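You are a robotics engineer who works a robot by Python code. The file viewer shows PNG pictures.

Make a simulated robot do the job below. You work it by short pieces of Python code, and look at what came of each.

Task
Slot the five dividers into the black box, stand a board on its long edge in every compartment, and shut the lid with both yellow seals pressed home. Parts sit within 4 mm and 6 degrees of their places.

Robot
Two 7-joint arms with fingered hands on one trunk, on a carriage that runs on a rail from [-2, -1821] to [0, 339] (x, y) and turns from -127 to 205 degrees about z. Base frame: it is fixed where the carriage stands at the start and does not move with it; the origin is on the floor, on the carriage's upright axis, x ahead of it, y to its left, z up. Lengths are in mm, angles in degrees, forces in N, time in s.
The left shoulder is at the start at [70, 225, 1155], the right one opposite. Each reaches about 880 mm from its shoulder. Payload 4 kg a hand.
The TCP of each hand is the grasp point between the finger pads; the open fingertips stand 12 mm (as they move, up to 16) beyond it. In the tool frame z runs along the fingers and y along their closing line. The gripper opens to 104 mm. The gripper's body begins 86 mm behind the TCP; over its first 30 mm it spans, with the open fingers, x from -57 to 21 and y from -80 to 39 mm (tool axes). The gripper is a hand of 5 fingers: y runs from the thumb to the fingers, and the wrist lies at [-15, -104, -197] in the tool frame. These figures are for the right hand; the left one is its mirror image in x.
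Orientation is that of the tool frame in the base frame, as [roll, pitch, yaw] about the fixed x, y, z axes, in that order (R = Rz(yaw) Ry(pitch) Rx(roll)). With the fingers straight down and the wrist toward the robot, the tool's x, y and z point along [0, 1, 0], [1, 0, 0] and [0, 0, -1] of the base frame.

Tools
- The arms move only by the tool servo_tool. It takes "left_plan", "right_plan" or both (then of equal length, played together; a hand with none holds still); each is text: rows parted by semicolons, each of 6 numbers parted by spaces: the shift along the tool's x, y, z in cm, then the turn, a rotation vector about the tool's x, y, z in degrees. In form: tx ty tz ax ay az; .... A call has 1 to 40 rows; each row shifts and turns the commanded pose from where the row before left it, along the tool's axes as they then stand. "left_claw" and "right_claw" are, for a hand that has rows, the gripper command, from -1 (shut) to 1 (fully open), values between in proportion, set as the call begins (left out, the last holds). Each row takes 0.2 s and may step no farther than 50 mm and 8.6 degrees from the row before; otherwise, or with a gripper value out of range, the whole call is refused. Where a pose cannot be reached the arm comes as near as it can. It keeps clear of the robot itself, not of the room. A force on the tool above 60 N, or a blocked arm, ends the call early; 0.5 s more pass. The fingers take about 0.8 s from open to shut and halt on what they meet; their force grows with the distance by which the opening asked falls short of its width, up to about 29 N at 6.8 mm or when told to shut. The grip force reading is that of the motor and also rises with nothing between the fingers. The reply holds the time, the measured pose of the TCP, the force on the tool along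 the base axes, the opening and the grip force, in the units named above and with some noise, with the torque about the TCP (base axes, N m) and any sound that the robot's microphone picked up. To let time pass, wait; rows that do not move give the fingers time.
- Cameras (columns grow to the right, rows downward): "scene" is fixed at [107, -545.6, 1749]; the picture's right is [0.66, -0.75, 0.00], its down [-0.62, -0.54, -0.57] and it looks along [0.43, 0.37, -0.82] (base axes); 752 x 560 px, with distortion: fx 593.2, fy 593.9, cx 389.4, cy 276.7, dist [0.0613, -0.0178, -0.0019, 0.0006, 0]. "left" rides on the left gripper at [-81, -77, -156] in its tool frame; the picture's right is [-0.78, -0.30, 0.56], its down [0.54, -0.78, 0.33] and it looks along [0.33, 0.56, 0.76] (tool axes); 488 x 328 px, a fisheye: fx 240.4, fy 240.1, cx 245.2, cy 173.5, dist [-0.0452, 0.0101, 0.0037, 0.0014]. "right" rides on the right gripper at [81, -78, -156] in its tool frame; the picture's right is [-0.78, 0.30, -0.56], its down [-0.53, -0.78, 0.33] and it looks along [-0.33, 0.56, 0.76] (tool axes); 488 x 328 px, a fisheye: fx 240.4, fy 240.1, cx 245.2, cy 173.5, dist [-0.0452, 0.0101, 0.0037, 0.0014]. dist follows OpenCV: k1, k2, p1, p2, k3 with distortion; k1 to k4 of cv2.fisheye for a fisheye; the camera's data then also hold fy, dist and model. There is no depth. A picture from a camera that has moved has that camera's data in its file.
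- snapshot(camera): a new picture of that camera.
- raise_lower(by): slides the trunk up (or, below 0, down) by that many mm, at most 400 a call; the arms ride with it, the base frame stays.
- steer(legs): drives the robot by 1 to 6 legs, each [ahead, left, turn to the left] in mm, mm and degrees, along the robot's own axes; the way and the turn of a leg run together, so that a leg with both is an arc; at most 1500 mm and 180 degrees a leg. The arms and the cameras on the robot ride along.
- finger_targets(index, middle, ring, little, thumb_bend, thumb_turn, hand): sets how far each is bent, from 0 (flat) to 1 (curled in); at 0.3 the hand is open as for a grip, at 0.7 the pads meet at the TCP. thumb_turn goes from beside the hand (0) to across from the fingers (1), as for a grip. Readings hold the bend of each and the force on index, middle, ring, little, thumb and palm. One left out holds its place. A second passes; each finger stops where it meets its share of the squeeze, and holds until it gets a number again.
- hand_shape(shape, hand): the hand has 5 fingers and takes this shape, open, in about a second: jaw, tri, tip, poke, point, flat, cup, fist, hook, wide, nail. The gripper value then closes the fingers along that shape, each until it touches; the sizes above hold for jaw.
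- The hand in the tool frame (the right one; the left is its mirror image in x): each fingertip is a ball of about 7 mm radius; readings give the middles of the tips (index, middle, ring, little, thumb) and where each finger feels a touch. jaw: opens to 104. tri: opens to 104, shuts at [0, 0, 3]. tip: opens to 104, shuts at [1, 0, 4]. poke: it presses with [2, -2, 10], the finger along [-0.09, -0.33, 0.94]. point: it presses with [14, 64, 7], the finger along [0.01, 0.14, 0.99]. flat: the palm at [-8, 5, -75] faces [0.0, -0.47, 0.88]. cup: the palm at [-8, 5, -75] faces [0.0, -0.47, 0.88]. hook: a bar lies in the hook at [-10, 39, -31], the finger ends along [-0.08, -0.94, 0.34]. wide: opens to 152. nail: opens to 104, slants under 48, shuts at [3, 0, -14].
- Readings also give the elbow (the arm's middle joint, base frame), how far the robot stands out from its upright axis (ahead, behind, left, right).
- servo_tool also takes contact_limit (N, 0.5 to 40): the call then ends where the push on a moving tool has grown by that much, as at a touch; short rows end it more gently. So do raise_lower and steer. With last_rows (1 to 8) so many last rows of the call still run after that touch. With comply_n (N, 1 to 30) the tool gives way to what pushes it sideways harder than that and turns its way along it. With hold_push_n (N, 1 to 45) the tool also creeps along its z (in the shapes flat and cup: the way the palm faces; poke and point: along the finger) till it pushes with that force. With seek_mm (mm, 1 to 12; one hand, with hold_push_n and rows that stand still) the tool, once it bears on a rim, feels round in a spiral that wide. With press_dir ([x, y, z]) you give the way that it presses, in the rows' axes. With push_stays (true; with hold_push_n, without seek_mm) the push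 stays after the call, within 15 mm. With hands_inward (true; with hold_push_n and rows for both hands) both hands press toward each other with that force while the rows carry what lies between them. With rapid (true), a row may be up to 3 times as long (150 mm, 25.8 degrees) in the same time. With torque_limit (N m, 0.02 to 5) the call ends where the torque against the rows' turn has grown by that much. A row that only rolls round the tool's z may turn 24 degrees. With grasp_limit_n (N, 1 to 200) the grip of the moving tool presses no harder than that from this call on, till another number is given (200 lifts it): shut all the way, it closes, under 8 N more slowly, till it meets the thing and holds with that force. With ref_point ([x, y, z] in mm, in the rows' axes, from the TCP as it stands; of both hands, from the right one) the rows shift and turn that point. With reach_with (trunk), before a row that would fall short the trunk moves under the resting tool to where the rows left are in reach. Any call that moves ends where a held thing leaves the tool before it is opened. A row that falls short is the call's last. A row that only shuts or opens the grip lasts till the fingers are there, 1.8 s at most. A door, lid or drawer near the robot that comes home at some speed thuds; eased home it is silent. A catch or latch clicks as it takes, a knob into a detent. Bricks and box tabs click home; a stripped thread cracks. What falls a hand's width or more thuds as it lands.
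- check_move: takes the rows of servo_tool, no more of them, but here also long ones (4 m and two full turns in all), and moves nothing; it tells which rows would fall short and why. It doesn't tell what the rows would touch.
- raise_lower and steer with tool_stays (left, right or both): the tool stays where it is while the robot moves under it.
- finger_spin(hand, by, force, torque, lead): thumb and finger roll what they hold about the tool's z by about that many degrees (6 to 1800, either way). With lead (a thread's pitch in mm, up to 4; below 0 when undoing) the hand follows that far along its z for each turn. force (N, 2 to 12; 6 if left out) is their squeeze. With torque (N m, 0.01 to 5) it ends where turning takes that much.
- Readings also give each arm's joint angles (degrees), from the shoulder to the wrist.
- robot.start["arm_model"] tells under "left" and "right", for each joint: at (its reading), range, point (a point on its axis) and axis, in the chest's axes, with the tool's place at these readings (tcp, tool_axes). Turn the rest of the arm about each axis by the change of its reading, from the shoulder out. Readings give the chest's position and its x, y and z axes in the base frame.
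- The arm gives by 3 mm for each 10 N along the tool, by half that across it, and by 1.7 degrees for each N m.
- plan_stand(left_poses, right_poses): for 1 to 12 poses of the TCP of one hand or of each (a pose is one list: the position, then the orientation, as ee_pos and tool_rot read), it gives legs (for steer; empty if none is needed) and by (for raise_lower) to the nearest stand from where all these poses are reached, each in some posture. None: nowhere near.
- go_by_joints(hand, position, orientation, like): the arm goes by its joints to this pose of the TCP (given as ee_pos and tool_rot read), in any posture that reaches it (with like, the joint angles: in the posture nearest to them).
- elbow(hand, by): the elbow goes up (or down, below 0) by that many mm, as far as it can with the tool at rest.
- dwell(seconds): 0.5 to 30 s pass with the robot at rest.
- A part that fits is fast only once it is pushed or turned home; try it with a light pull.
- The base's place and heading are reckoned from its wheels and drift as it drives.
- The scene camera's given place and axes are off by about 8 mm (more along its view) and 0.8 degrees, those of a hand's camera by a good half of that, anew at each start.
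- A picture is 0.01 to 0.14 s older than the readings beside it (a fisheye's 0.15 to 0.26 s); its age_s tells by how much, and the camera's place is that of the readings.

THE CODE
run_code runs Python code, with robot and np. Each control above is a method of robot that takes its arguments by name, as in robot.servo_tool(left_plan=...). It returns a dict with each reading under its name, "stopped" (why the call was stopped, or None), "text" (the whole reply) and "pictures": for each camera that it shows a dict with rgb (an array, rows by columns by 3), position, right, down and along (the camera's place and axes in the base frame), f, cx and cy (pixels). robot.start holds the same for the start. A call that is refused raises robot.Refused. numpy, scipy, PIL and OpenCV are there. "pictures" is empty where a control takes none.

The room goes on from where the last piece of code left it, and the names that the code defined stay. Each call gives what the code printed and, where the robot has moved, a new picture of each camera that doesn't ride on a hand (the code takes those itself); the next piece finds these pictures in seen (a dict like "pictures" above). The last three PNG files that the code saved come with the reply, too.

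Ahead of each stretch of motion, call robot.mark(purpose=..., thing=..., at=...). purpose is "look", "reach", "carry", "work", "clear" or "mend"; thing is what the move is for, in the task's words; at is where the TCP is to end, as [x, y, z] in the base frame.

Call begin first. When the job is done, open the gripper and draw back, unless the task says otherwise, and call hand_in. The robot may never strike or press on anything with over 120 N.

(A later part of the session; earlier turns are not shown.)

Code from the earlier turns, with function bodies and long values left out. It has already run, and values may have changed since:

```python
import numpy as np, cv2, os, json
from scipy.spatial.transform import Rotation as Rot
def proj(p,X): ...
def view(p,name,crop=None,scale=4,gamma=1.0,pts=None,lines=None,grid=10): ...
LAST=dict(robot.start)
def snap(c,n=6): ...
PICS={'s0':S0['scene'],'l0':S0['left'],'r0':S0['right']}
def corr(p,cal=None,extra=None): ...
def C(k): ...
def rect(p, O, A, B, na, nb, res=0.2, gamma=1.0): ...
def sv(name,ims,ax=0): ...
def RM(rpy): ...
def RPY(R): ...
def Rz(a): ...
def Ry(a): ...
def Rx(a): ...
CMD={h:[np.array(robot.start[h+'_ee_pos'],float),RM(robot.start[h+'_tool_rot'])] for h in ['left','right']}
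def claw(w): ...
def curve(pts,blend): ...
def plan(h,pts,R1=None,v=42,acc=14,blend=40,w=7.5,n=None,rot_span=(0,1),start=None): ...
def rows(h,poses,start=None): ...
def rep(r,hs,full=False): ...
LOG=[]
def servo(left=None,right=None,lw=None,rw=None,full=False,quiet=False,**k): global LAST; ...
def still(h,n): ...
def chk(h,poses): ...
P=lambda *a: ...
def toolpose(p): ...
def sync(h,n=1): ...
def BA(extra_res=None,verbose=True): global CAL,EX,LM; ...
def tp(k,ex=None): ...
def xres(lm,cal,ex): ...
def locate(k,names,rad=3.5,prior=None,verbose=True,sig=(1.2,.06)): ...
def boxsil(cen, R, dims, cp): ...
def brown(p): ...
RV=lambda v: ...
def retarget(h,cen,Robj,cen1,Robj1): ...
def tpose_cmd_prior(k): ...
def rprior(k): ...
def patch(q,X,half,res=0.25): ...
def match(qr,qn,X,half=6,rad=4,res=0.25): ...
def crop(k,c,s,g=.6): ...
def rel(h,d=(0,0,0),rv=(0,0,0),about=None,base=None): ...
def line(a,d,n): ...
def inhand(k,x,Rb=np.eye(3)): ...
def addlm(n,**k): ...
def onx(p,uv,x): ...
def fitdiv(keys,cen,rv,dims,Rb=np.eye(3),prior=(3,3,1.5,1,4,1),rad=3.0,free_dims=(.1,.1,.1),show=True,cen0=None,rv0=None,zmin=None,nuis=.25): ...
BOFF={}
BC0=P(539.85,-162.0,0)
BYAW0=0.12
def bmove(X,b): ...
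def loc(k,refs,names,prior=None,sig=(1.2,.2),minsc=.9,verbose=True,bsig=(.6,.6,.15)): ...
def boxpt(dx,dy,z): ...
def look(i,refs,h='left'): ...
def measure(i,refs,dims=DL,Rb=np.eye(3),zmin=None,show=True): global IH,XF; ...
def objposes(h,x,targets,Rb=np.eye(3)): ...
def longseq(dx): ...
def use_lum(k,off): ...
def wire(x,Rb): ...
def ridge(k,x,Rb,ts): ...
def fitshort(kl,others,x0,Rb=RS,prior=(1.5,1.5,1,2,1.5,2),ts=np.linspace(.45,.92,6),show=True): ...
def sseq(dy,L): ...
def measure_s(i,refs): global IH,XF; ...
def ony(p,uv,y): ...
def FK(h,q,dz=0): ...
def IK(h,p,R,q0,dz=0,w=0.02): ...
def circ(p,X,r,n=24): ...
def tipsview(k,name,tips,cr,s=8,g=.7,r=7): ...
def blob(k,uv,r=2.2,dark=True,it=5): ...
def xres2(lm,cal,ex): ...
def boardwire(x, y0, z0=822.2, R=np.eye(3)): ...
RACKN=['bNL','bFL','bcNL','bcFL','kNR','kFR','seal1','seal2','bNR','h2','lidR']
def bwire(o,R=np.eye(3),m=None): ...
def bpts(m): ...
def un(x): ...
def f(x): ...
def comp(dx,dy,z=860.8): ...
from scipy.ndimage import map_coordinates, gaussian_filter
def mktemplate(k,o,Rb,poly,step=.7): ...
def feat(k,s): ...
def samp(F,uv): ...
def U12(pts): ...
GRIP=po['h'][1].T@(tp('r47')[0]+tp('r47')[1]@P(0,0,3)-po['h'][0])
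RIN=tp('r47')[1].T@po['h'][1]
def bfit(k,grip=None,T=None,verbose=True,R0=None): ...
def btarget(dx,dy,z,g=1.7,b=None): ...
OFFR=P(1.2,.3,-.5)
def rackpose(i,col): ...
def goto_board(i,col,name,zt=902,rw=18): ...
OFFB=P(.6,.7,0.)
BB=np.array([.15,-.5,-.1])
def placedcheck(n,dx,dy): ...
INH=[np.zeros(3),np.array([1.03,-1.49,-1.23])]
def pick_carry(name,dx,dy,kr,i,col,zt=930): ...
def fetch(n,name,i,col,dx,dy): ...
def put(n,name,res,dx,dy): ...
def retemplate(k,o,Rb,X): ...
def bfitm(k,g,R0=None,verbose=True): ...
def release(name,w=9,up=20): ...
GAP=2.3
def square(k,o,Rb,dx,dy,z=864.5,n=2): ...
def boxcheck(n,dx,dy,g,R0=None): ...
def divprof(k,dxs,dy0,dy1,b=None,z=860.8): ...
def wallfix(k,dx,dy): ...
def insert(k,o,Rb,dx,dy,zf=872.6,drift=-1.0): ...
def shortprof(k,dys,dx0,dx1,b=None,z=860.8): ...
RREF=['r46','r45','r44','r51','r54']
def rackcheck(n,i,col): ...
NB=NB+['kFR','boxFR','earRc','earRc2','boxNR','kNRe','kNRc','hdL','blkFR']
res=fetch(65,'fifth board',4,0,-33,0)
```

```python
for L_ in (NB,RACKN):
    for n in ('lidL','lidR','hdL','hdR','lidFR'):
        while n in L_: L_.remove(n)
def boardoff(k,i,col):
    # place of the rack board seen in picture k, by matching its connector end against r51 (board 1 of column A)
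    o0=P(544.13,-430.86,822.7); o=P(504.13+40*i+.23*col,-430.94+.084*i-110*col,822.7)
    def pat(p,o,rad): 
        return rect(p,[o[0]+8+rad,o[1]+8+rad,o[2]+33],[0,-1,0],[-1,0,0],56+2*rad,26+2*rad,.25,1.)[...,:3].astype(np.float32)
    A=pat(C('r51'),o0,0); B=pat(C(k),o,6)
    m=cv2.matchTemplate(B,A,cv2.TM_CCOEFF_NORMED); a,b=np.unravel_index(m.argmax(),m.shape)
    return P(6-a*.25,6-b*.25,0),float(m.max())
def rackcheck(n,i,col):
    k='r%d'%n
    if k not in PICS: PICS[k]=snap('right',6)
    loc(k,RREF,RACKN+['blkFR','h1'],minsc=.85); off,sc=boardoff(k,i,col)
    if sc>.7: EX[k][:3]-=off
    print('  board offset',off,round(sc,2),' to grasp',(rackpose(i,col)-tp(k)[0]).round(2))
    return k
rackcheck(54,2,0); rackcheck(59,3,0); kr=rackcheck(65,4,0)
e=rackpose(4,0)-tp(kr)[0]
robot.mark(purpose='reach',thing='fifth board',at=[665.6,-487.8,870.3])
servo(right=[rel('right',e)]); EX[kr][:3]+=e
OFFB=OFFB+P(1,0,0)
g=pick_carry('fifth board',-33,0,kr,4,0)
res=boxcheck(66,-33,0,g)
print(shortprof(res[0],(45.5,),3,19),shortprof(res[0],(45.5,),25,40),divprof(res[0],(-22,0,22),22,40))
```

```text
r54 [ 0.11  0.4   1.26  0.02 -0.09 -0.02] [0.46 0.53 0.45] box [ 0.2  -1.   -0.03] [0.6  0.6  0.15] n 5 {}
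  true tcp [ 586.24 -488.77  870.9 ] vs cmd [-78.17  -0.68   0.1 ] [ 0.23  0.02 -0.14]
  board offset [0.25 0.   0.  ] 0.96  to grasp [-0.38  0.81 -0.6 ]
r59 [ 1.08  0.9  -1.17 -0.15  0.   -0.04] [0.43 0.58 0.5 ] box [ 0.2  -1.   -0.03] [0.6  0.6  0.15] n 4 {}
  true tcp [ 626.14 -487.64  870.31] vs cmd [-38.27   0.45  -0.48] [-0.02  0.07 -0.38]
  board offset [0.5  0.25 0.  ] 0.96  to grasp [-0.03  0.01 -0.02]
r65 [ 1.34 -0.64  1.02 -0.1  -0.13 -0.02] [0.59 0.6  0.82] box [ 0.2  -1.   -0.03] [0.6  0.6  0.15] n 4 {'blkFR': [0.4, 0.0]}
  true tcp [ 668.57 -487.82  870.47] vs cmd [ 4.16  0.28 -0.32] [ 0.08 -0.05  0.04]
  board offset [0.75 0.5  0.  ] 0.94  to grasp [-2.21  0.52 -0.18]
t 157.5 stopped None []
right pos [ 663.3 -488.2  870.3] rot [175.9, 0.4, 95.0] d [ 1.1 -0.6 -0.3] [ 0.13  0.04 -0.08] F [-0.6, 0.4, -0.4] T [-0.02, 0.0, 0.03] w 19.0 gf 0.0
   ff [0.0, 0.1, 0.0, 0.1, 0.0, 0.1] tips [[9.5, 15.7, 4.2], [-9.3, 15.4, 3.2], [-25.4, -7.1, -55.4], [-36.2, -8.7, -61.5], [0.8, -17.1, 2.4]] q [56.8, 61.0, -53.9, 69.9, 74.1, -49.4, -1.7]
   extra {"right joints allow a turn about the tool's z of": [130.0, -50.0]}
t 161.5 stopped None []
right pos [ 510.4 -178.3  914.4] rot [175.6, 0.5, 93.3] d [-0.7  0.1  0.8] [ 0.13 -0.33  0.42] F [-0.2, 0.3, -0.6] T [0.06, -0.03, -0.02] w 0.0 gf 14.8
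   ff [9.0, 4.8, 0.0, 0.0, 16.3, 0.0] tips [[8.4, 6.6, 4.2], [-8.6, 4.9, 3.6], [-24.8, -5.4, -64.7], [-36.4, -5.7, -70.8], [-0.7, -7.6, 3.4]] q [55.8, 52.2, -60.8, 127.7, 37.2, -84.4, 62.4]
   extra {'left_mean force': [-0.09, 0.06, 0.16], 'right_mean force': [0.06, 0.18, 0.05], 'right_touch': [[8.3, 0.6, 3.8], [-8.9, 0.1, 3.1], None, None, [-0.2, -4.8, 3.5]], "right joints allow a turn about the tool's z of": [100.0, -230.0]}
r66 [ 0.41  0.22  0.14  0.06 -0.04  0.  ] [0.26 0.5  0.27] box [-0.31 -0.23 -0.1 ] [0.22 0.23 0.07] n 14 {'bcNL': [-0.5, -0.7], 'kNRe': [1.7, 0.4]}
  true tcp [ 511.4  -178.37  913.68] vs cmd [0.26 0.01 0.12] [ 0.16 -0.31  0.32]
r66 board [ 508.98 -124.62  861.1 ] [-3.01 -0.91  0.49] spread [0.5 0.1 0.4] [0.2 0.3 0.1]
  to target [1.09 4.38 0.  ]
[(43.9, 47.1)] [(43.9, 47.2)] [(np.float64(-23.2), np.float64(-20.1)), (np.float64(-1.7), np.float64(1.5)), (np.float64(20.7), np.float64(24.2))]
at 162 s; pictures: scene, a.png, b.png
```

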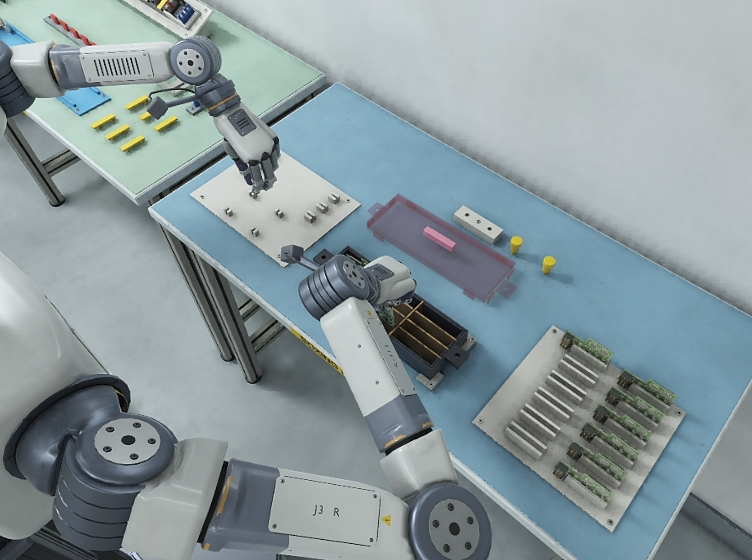

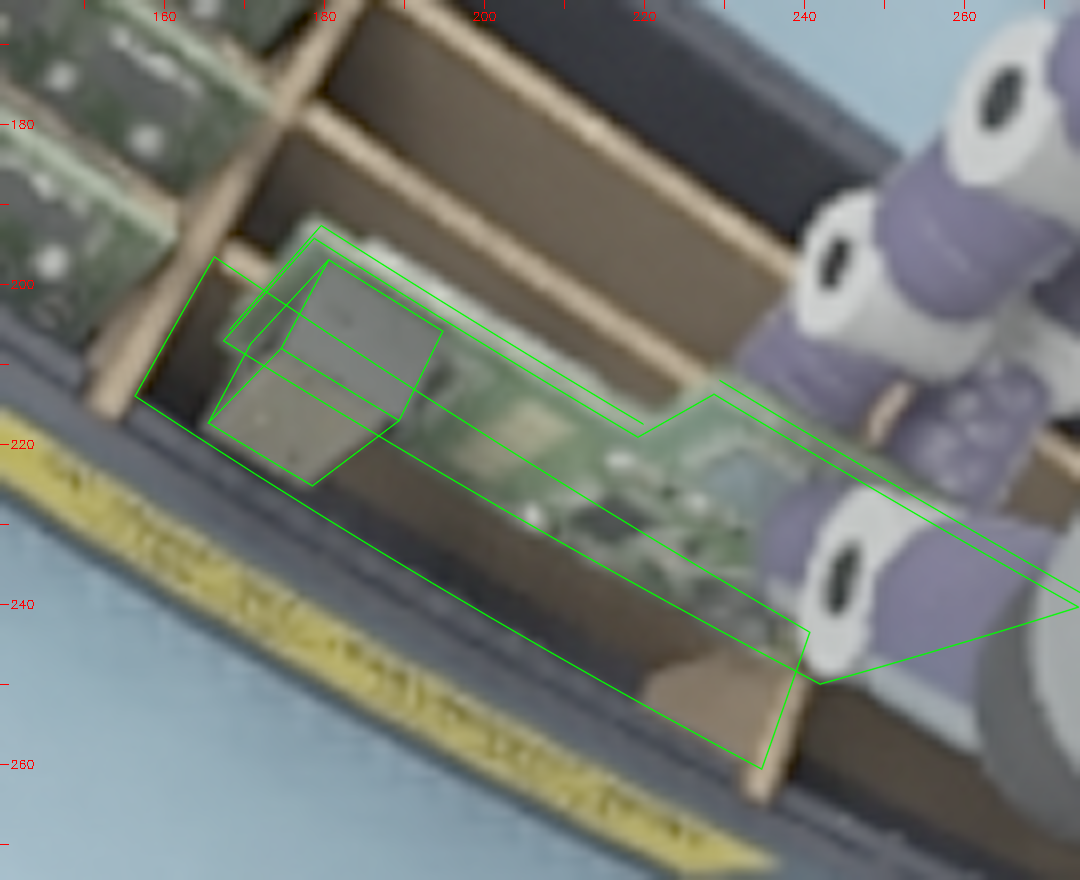

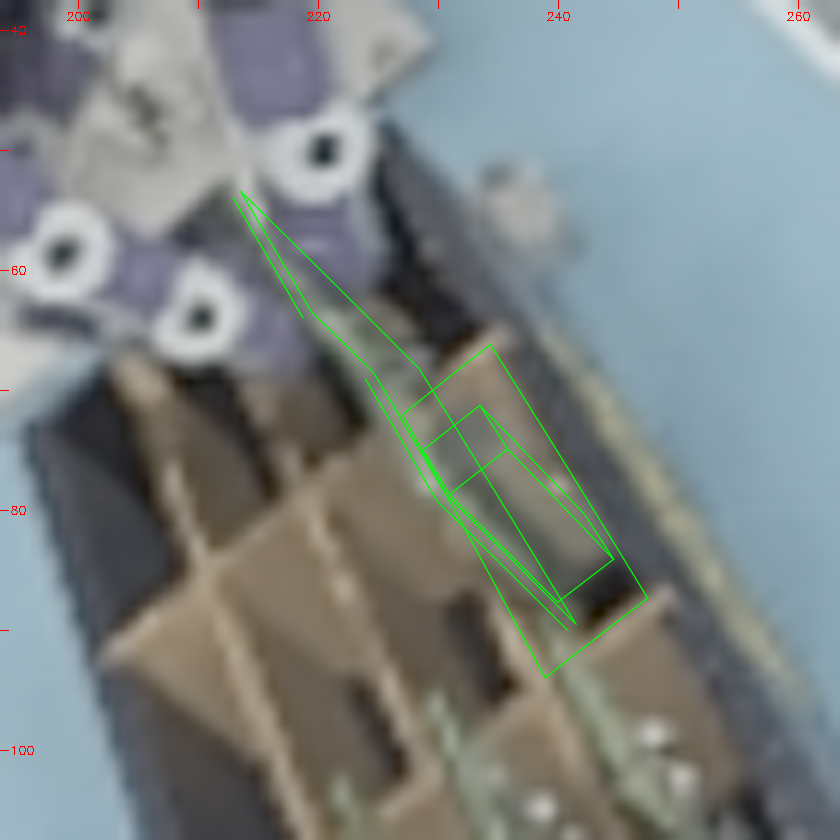

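```python
def comp(dx,dy,z=860.8,b=None):
    b=BB if b is None else b
    x0=dx-9.5 if dx>-30 else -43.35; x1=dx+9.5 if dx<30 else 43.35
    y0=dy-44.1; y1=dy+44.1
    f=lambda x,y:BC0+P(b[0],b[1],z)+Rz(BYAW0+b[2])@P(x,y,0)
    return [f(x0,y0),f(x1,y0),f(x1,y1),f(x0,y1),f(x0,y0)]
BREF=['r47','r48','r52','r56','r66','r44','r45','r0']
R1=square(*res,-33,0,z=863.0,n=2)
res=boxcheck(67,-33,0,g,R1)
```

```text
t 162.4 stopped None []
right pos [ 512.7 -177.4  912.3] rot [176.1, -2.5, 92.9] d [ 0.4 -0.7 -0.2] [ 0.09 -0.21  0.47] F [-0.6, 0.2, -0.2] T [-0.04, 0.0, -0.01] w 0.0 gf 15.3
   ff [8.7, 4.7, 0.0, 0.0, 16.1, 0.0] tips [[7.4, 6.1, 3.1], [-8.6, 4.9, 3.6], [-24.8, -5.4, -64.7], [-36.4, -5.7, -70.8], [-0.7, -7.6, 3.4]] q [54.9, 52.9, -59.6, 127.0, 38.8, -82.1, 63.2]
   extra {'left_mean force': [-0.02, 0.16, 0.25], 'right_mean force': [-0.09, -0.12, 0.02], 'right_touch': [[8.5, 0.7, 4.1], [-8.7, 0.1, 3.1], None, None, [0.2, -4.7, 3.4]], "right joints allow a turn about the tool's z of": [100.0, -230.0]}
r67 [-1.03  0.33  0.28  0.02  0.01  0.03] [0.21 0.38 0.2 ] box [-0.25 -0.45 -0.06] [0.15 0.17 0.05] n 20 {'kFL': [-0.3, 0.8], 'kNR': [-0.0, -0.4], 'boxNR': [0.4, -0.0]}
  true tcp [ 512.4  -176.68  912.21] vs cmd [ 0.15  0.02 -0.32] [ 0.01 -0.16  0.35]
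r67 board [ 510.29 -120.43  862.75] [-0.48  0.16 -0.79] spread [0.1 0.  0. ] [0.  0.1 0.1]
  to target [-0.18 -0.05  0.  ]
at 162 s; pictures: scene, a.png, b.png
```

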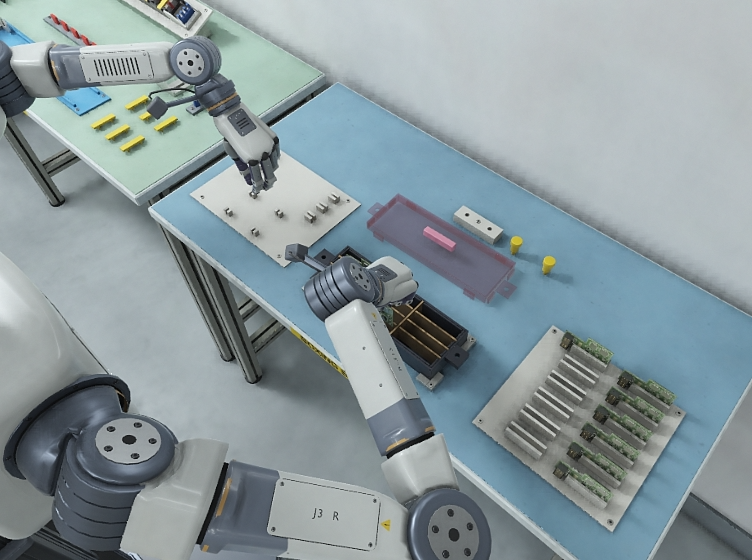

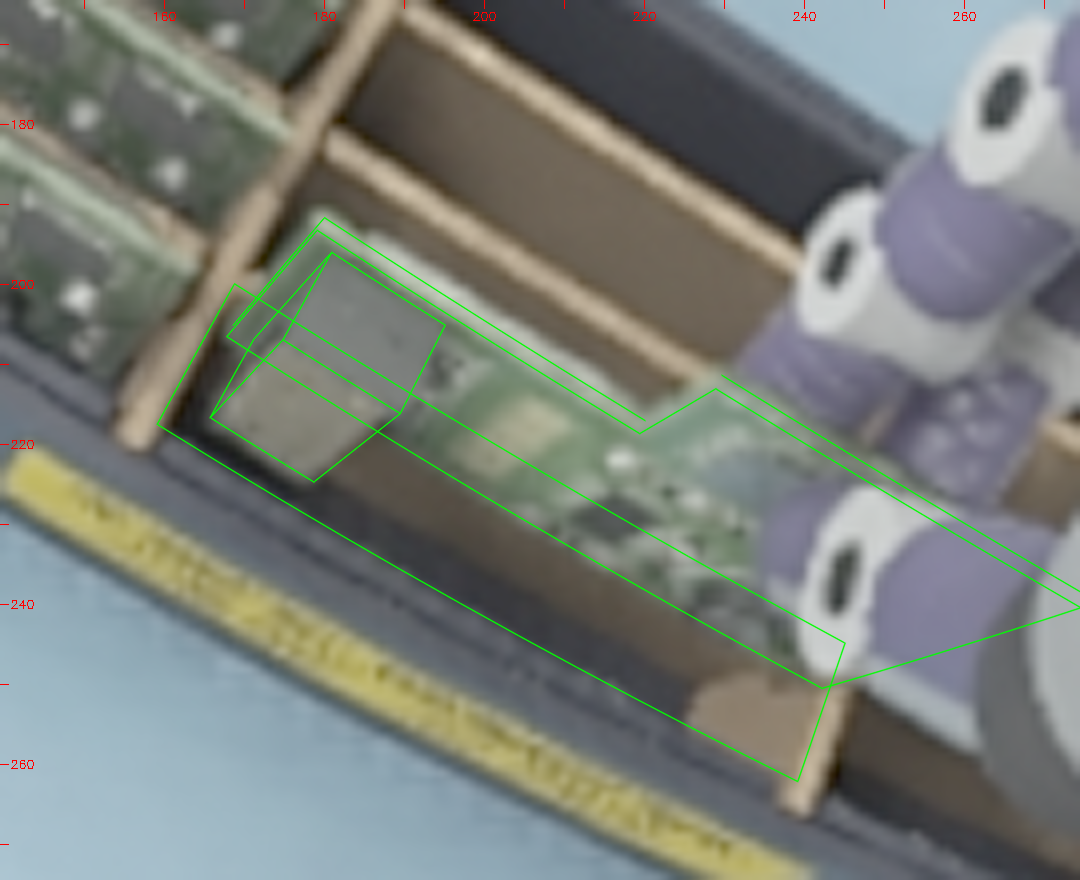

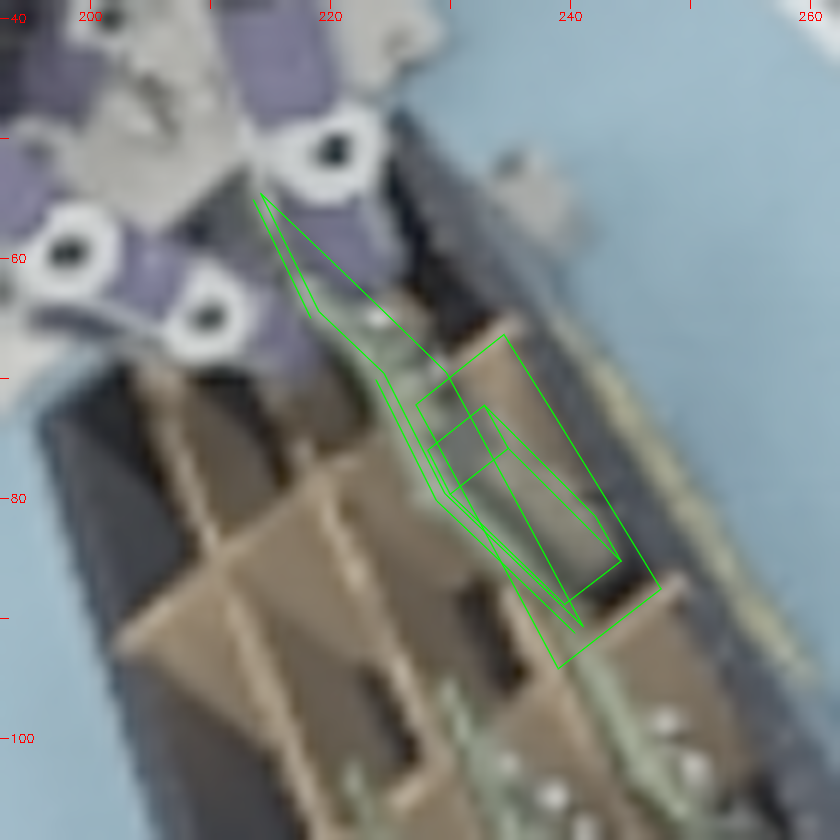

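```python
def put(n,name,res,dx,dy):
    k,o,Rb=res; t,R=tp(k); h=(Rb.T@(t-o))[2]
    r=insert(*res,dx,dy,zf=max(872.8,824.6+h))
    if not r['stopped'] and np.linalg.norm(r['right_contact_force'])<2.5:
        r=release(name); placedcheck(n,dx,dy); return max(r['right_finger forces'])<.25
    return False
ok=put(68,'fifth board',res,-33,0); print(ok)
```

```text
t 164.9 stopped None []
right pos [ 511.8 -177.4  874.7] rot [175.6, -2.9, 93.6] d [ 0.4 -0.3  0.8] [ 0.04 -0.12  0.29] F [0.6, -0.3, -0.2] T [-0.03, -0.03, -0.05] w 0.0 gf 15.1
   ff [10.9, 3.9, 0.0, 0.0, 16.2, 0.1] tips [[8.7, 5.1, 4.5], [-8.6, 4.9, 3.6], [-24.8, -5.4, -64.7], [-36.4, -5.7, -70.8], [0.1, -9.8, 3.1]] q [49.8, 53.6, -61.4, 125.8, 33.2, -76.4, 63.7]
   extra {'right_touch': [[8.8, 1.1, 4.2], [-8.5, 0.0, 3.2], None, None, [1.1, -5.0, 2.7]], "right joints allow a turn about the tool's z of": [100.0, -230.0]}
t 167.3 stopped None []
right pos [ 511.5 -177.   893.6] rot [175.6, -2.9, 93.6] d [ 0.1  0.1 -0.3] [ 0.04 -0.12  0.29] F [-0.2, -0.7, -0.3] T [0.0, 0.02, -0.04] w 9.5 gf 0.0
   ff [0.1, 0.1, 0.0, 0.1, 0.1, 0.1] tips [[8.8, 12.4, 4.3], [-8.6, 10.7, 2.8], [-25.0, -6.8, -56.6], [-37.0, -8.0, -63.1], [-0.3, -12.7, 3.1]] q [51.9, 53.5, -59.9, 126.8, 35.9, -78.9, 63.1]
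   extra {"right joints allow a turn about the tool's z of": [100.0, -230.0]}
[-0.9  -0.28 -0.11]
True
at 167 s; pictures: scene, a.png, b.png
```

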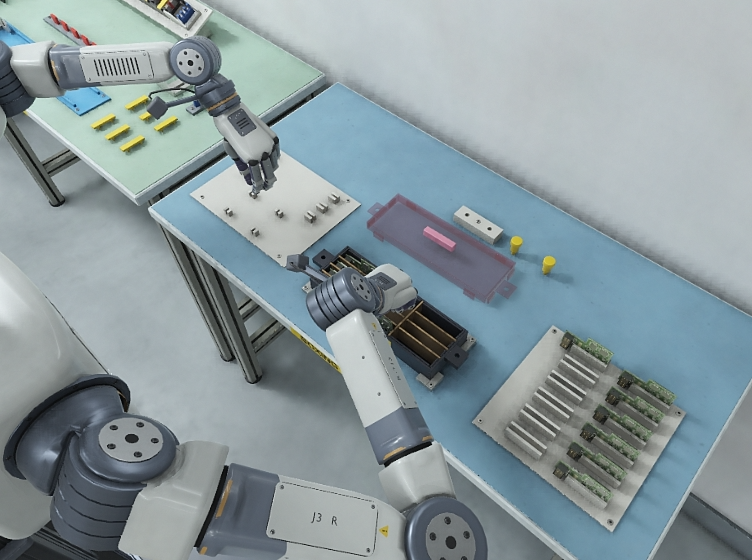

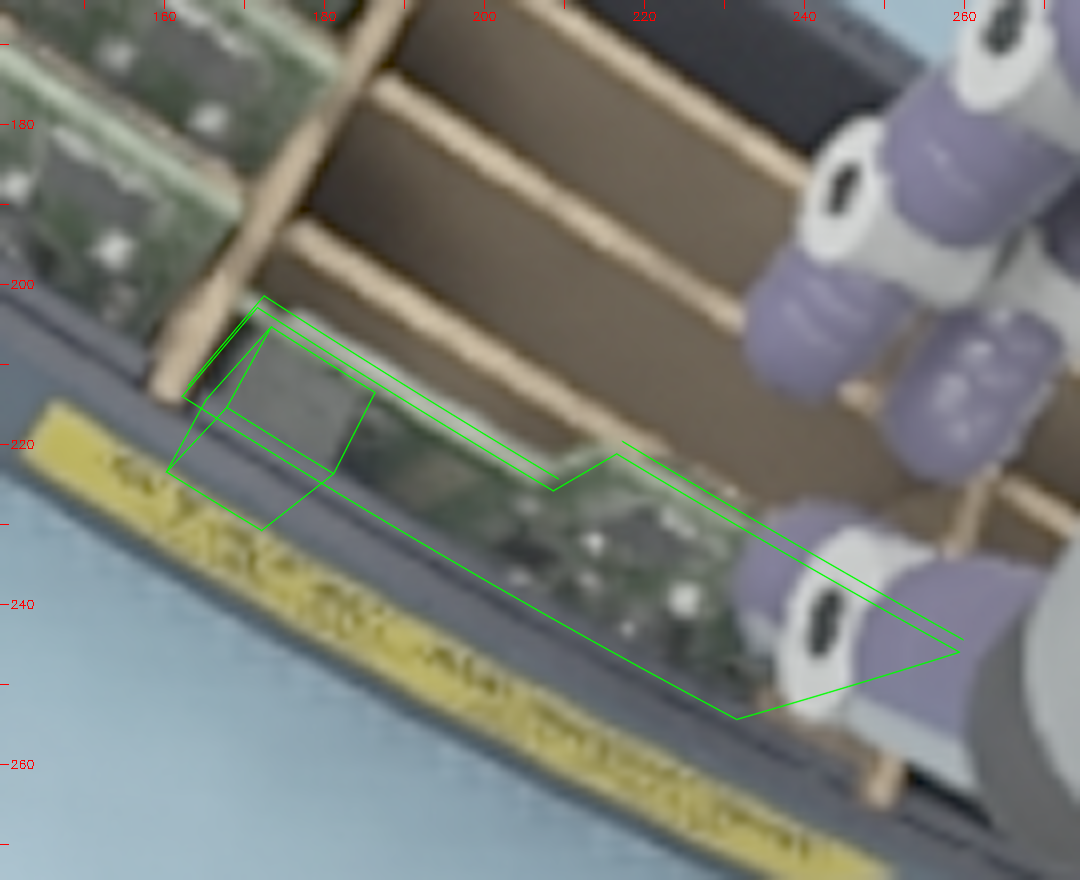

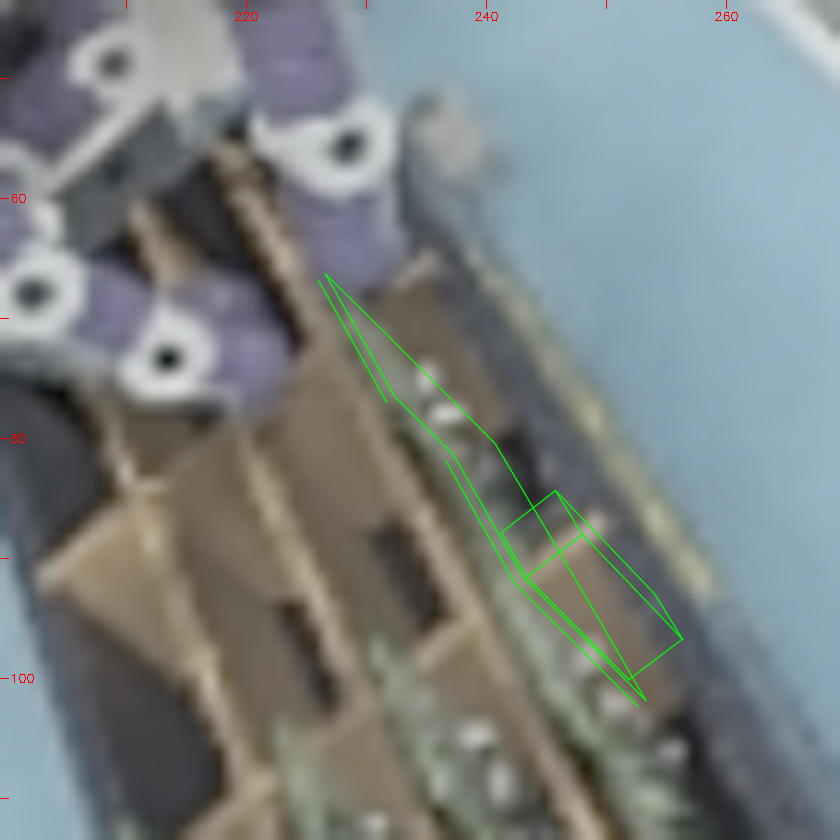

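```python
OFFB=P(.3,.2,0)
def fetch(n,name,i,col,dx,dy):
    global OFFR
    OFFR=P(.4+.5*i,0,-.2)
    goto_board(i,col,name); kr=rackcheck(n,i,col)
    e=rackpose(i,col)-tp(kr)[0]
    if LAST['stopped'] or np.abs(e).max()>4 or max(LAST['right_finger forces'])>1:
        view(C(kr),'a.png',crop=(145,150,285,275),scale=8,gamma=.7); print('HALT'); return None
    if np.abs(e).max()>1.8:
        servo(right=[rel('right',e)]); EX[kr][:3]+=e
    global g
    g=pick_carry(name,dx,dy,kr,i,col)
    return boxcheck(n+1,dx,dy,g)
def pick_carry(name,dx,dy,kr,i,col,zt=931):
    g=GRIP+(tp(kr)[0]-rackpose(i,col))*P(0,1,1)+P(0,0,1.0)
    o1,R1=btarget(dx,dy,867,GAP,BB); Rh=RV((0,-.4,0))@RV(np.mean(INH,0)).T@R1@RIN.T; tgt=o1+R1@g-Rh@P(0,0,3)-OFFB
    robot.mark(purpose='carry',thing=name,at=[round(float(a),1) for a in tgt+P(0,0,-41)])
    p0=CMD['right'][0]
    ps=plan('right',[P(p0[0],p0[1],zt),P(tgt[0],tgt[1]-50,zt),tgt+P(0,0,zt-tgt[2]),tgt],Rh,v=46,acc=13,blend=28,rot_span=(.15,.9))
    r=servo(right=still('right',1)+ps+[ps[-1]]*2,rw=0,grasp_limit_n=15)
    return g
print(INH); INH[:]=[np.array([-.7,-.3,2.])]
res=fetch(69,'sixth board',5,0,-11,0)
```

```text
[array([0., 0., 2.]), array([-3.49689114,  0.17244682,  1.31159976])]
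t 170.3 stopped None []
right pos [ 702.9 -486.8  872.4] rot [175.7, 0.3, 95.2] d [0.2 0.9 1.9] [ 0.25 -0.15  0.12] F [0.5, -0.7, -0.1] T [0.03, 0.02, 0.01] w 17.1 gf 0.1
   ff [0.0, 0.1, 0.0, 0.0, 0.0, 0.1] tips [[8.4, 15.7, 3.7], [-8.8, 16.2, 3.8], [-25.4, -7.4, -55.9], [-37.2, -8.1, -61.9], [0.5, -17.2, 3.3]] q [61.7, 53.3, -54.3, 57.8, 74.5, -50.2, -7.9]
   extra {"right joints allow a turn about the tool's z of": [110.0, -40.0]}
r69 [ 2.55 -0.37  0.3  -0.14 -0.14 -0.11] [0.55 0.58 0.79] box [ 0.2  -1.   -0.03] [0.6  0.6  0.15] n 4 {'bcFL': [0.1, -0.5]}
  true tcp [ 705.47 -486.43  871.92] vs cmd [2.76 1.28 1.43] [ 0.13 -0.25  0.08]
  board offset [1.25 0.5  0.  ] 0.85  to grasp [ 1.39 -0.78 -1.63]
t 174.7 stopped None []
right pos [ 537.  -177.9  917.9] rot [176.2, -0.1, 93.1] d [ 1.2 -0.8  1.7] [-0.01  0.01  0.21] F [0.1, 0.4, -1.2] T [0.02, 0.0, -0.01] w 2.5 gf 14.8
   ff [7.8, 6.1, 0.0, 0.0, 13.7, 0.1] tips [[10.3, 7.6, 4.1], [-9.1, 6.2, 2.7], [-25.0, -5.2, -64.7], [-37.1, -5.0, -69.5], [0.1, -8.4, 2.6]] q [58.4, 50.4, -61.8, 122.2, 39.1, -82.2, 60.4]
   extra {'left_mean force': [0.04, -0.14, -0.06], 'right_mean force': [-0.06, 0.1, -0.43], 'right_touch': [[10.3, 2.7, 4.1], [-9.7, 2.0, 3.2], None, None, [1.9, -4.1, 3.6]], "right joints allow a turn about the tool's z of": [110.0, -220.0]}
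r70 [ 1.22  0.53  1.28  0.   -0.08  0.01] [0.26 0.48 0.24] box [-0.25 -0.59 -0.06] [0.21 0.2  0.07] n 15 {'kFL': [-1.0, 1.1], 'boxFL': [0.6, -0.1], 'boxNL': [-0.0, 0.7], 'earRc': [0.4, -0.4]}
  true tcp [ 537.03 -177.28  916.35] vs cmd [ 1.23 -0.15  0.16] [-0.05  0.14  0.37]
r70 board [ 537.17 -121.31  867.29] [ 0.07 -1.62 -0.07] spread [0.3 0.1 0.1] [0.  0.5 0. ]
  to target [-4.21  0.72  0.  ]
at 175 s; pictures: scene, a.png, b.png
```

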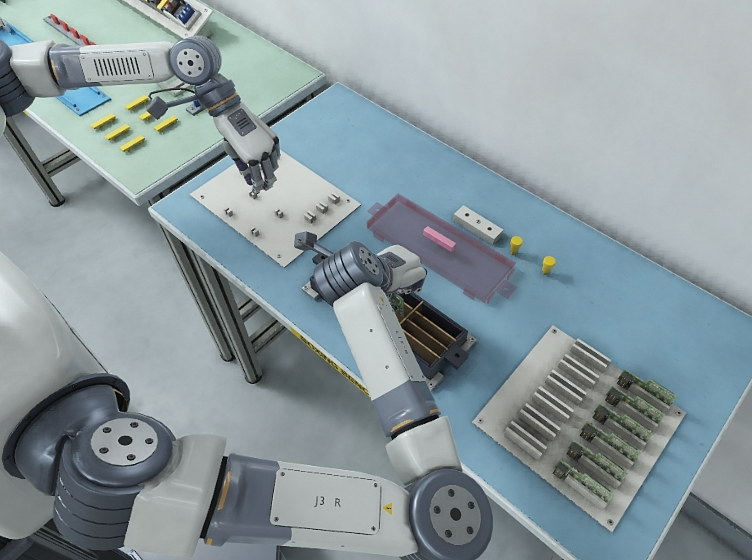

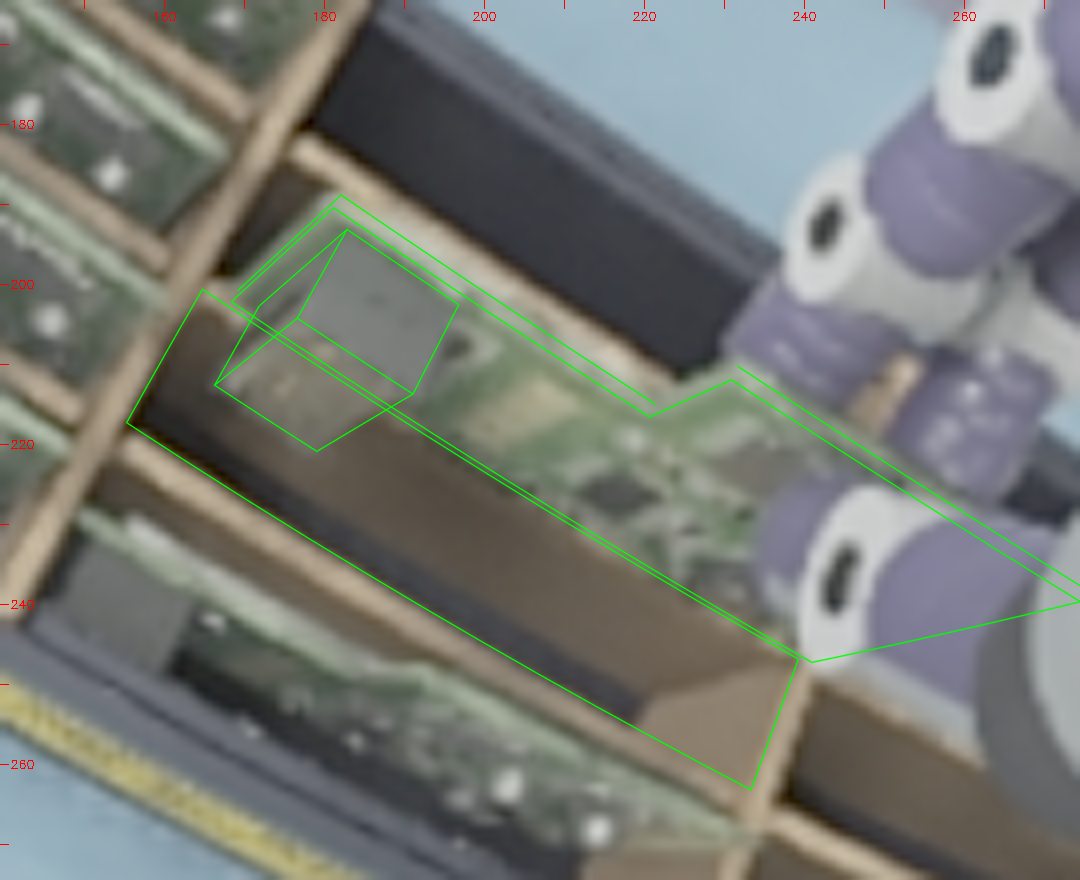

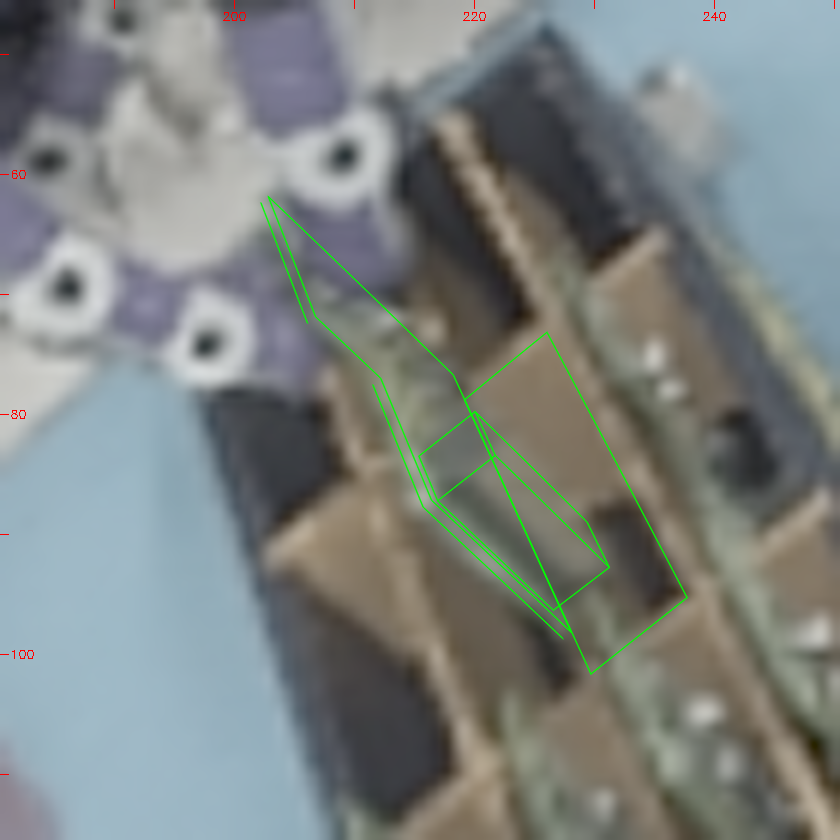

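```python
BREF=['r47','r48','r52','r56','r66','r67','r44','r45','r0']
ok=put(71,'sixth board',res,-11,0); print(ok)
```

```text
wall offset -0.3
t 177.1 stopped None []
right pos [ 530.7 -176.7  873.2] rot [177.4, -0.1, 93.2] d [-0.8 -0.3 -0.3] [-0.01 -0.01  0.18] F [0.4, 0.0, 0.3] T [0.0, -0.01, 0.0] w 0.9 gf 10.6
   ff [5.8, 3.8, 0.1, 0.0, 9.5, 0.0] tips [[8.4, 7.4, 4.5], [-8.9, 6.5, 3.8], [-24.6, -3.6, -64.9], [-37.1, -5.0, -69.5], [-0.3, -8.9, 2.6]] q [53.7, 50.3, -63.8, 120.9, 34.7, -78.6, 61.4]
   extra {'right_touch': [[9.8, 2.9, 4.6], [-9.0, 1.5, 2.6], None, None, [0.8, -4.1, 1.8]], "right joints allow a turn about the tool's z of": [110.0, -220.0]}
t 179.5 stopped None []
right pos [ 531.2 -176.7  893.6] rot [177.4, -0.1, 93.2] d [-0.3 -0.3  0.1] [-0.01 -0.01  0.18] F [-0.9, -0.1, 0.0] T [0.02, -0.02, 0.0] w 7.5 gf 0.1
   ff [0.0, 0.0, 0.1, 0.0, 0.1, 0.1] tips [[9.6, 12.4, 5.2], [-9.0, 10.9, 4.0], [-25.4, -6.9, -56.2], [-36.0, -7.4, -62.8], [0.2, -12.8, 3.5]] q [55.6, 50.2, -62.4, 121.7, 37.2, -80.9, 60.8]
   extra {"right joints allow a turn about the tool's z of": [110.0, -220.0]}
[-0.32 -0.58 -0.04]
True
at 179 s; pictures: scene, a.png, b.png
```

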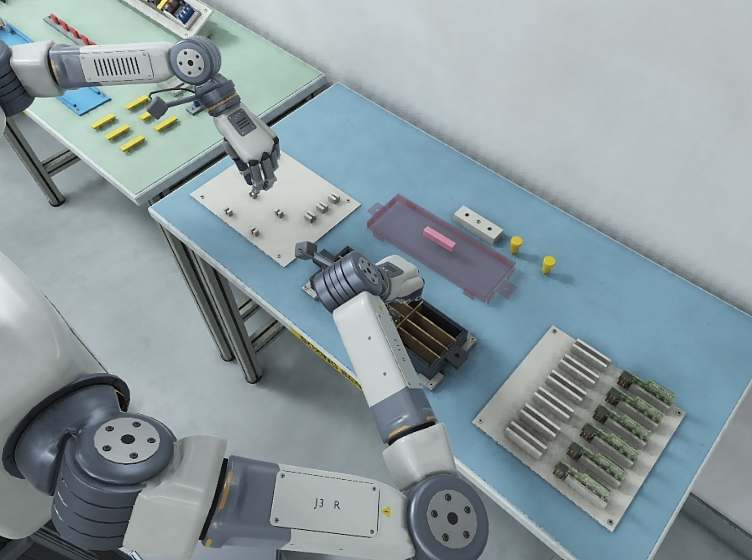

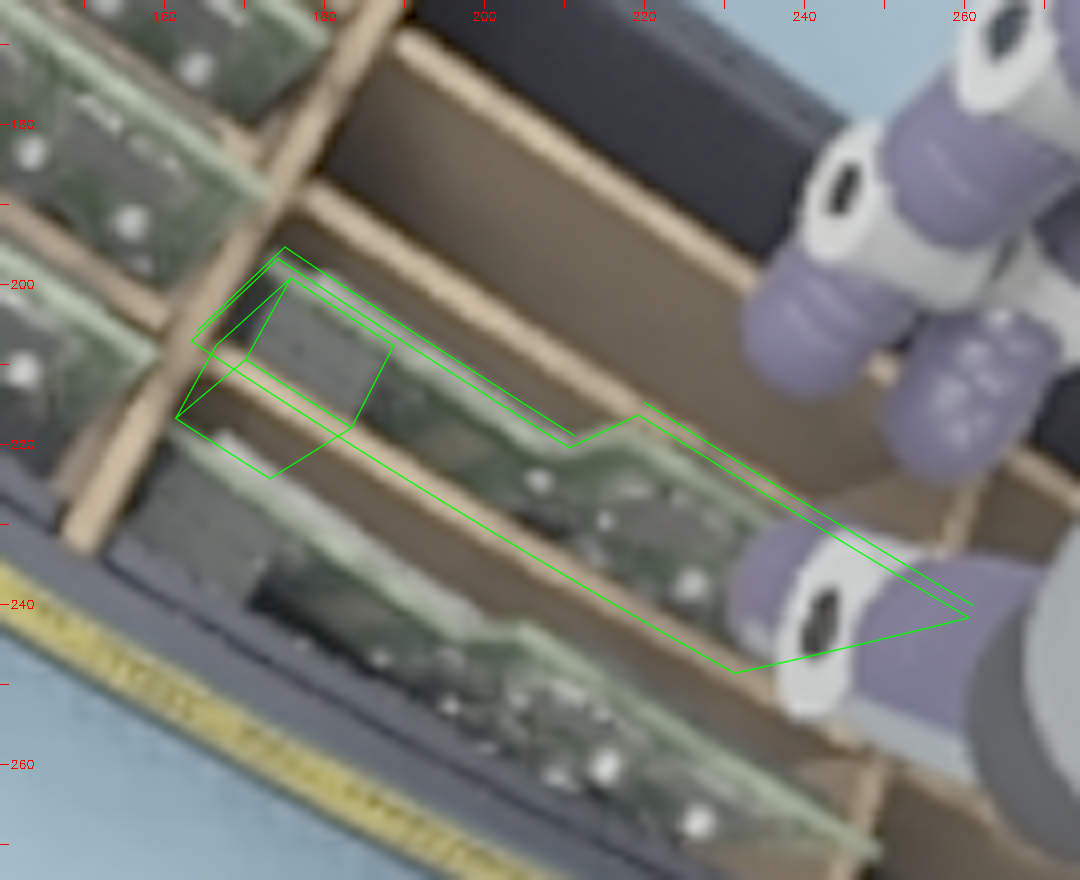

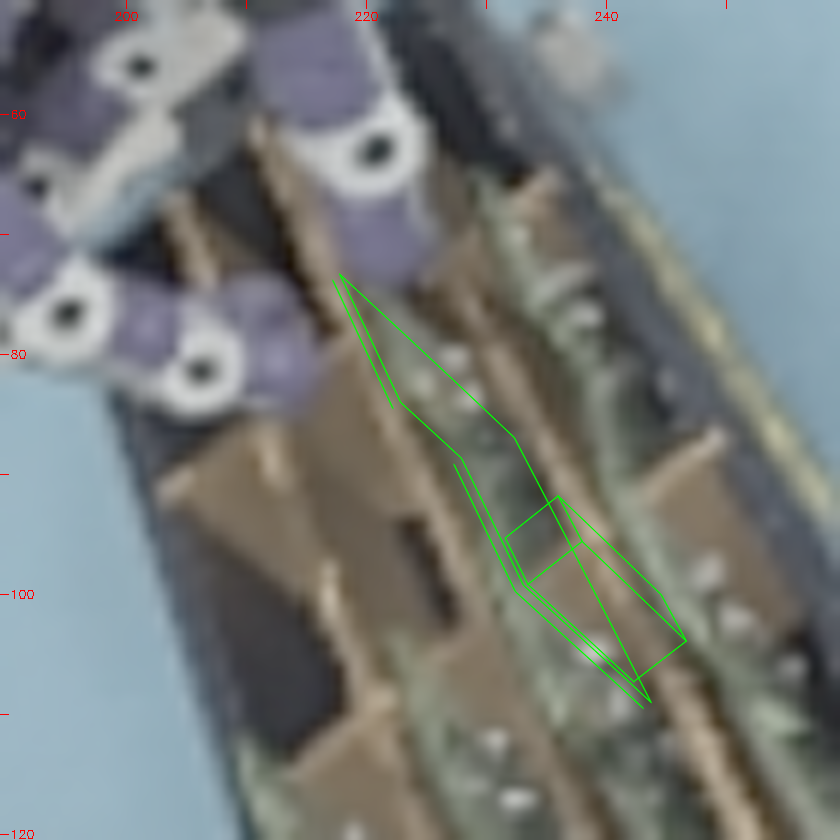

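```python
INH[:]=[np.array([-.7,-.7,2.])]
BB=np.array([-.1,-.5,-.07]); OFFB=P(.8,.1,0)
res=fetch(72,'seventh board',0,1,11,0)
```

```text
t 182.7 stopped None []
right pos [ 507.2 -599.   871.5] rot [175.7, 0.7, 95.4] d [ 1.8 -0.9  1. ] [-0.15 -0.18  0.32] F [0.0, -0.3, 0.6] T [-0.02, -0.04, -0.02] w 17.4 gf 0.0
   ff [0.0, 0.2, 0.0, 0.1, 0.0, 0.0] tips [[8.9, 16.0, 3.6], [-9.3, 15.9, 3.3], [-24.5, -7.2, -56.3], [-35.4, -9.2, -62.6], [-0.3, -17.0, 3.4]] q [42.8, 90.3, -59.6, 83.6, 106.0, -33.4, -21.5]
   extra {'right_touch': [None, [-9.5, 37.2, -2.0], None, None, None], "right joints allow a turn about the tool's z of": [0.0, -90.0]}
r72 [ 2.91 -1.1   2.53 -0.16 -0.15 -0.04] [0.35 0.73 0.31] box [ 0.2  -1.   -0.03] [0.6  0.6  0.15] n 4 {}
  true tcp [ 509.26 -599.64  872.12] vs cmd [ 3.82 -1.51  1.63] [-0.34 -0.22  0.24]
  board offset [-0.25  0.25  0.  ] 0.86  to grasp [-3.67  1.76 -1.83]
t 183.2 stopped None []
right pos [ 503.3 -595.5  867.7] rot [175.8, 0.8, 95.4] d [ 1.5  0.9 -1. ] [-0.26 -0.09  0.32] F [-0.6, -1.0, 0.1] T [-0.04, 0.01, -0.04] w 17.4 gf 0.1
   ff [0.0, 0.1, 0.0, 0.1, 0.0, 0.0] tips [[8.9, 16.0, 3.6], [-9.3, 15.9, 3.3], [-24.5, -7.2, -56.3], [-35.4, -9.2, -62.6], [-0.3, -17.0, 3.4]] q [42.3, 90.9, -60.0, 84.6, 105.9, -32.5, -21.0]
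   extra {"right joints allow a turn about the tool's z of": [0.0, -100.0]}
t 187.7 stopped None []
right pos [ 558.2 -178.1  915.4] rot [176.5, -0.1, 93.1] d [ 1.1 -0.3  0.8] [-0.03 -0.09  0.18] F [-0.4, -0.3, -0.1] T [-0.03, 0.01, -0.01] w 1.9 gf 15.4
   ff [6.6, 6.4, 0.0, 0.0, 13.1, 0.0] tips [[8.8, 9.6, 3.3], [-8.3, 7.7, 2.9], [-25.2, -4.8, -65.6], [-37.0, -5.0, -71.6], [-0.1, -5.7, 3.3]] q [59.1, 48.4, -61.0, 117.7, 39.9, -81.4, 57.7]
   extra {'left_mean force': [0.38, 0.2, 0.13], 'right_mean force': [-0.19, -0.16, -0.13], 'right_touch': [[9.0, 4.6, 3.2], [-8.6, 2.5, 2.4], None, None, [-0.1, -0.7, 3.5]], "right joints allow a turn about the tool's z of": [110.0, -220.0]}
r73 [-0.16  0.61  0.38  0.02  0.04 -0.05] [0.38 0.48 0.37] box [-0.34 -0.41  0.05] [0.28 0.26 0.07] n 9 {'blkFL': [0.2, 0.4], 'earRc': [0.6, -0.9]}
  true tcp [ 557.9  -177.85  915.22] vs cmd [ 0.81 -0.06  0.67] [-0.03 -0.06  0.15]
r73 board [ 558.07 -122.61  869.17] [ 0.36  0.53 -0.39] spread [0.4 0.3 0.6] [0.2 0.1 0. ]
  to target [-3.28  2.24  0.  ]
at 188 s; pictures: scene, a.png, b.png
```

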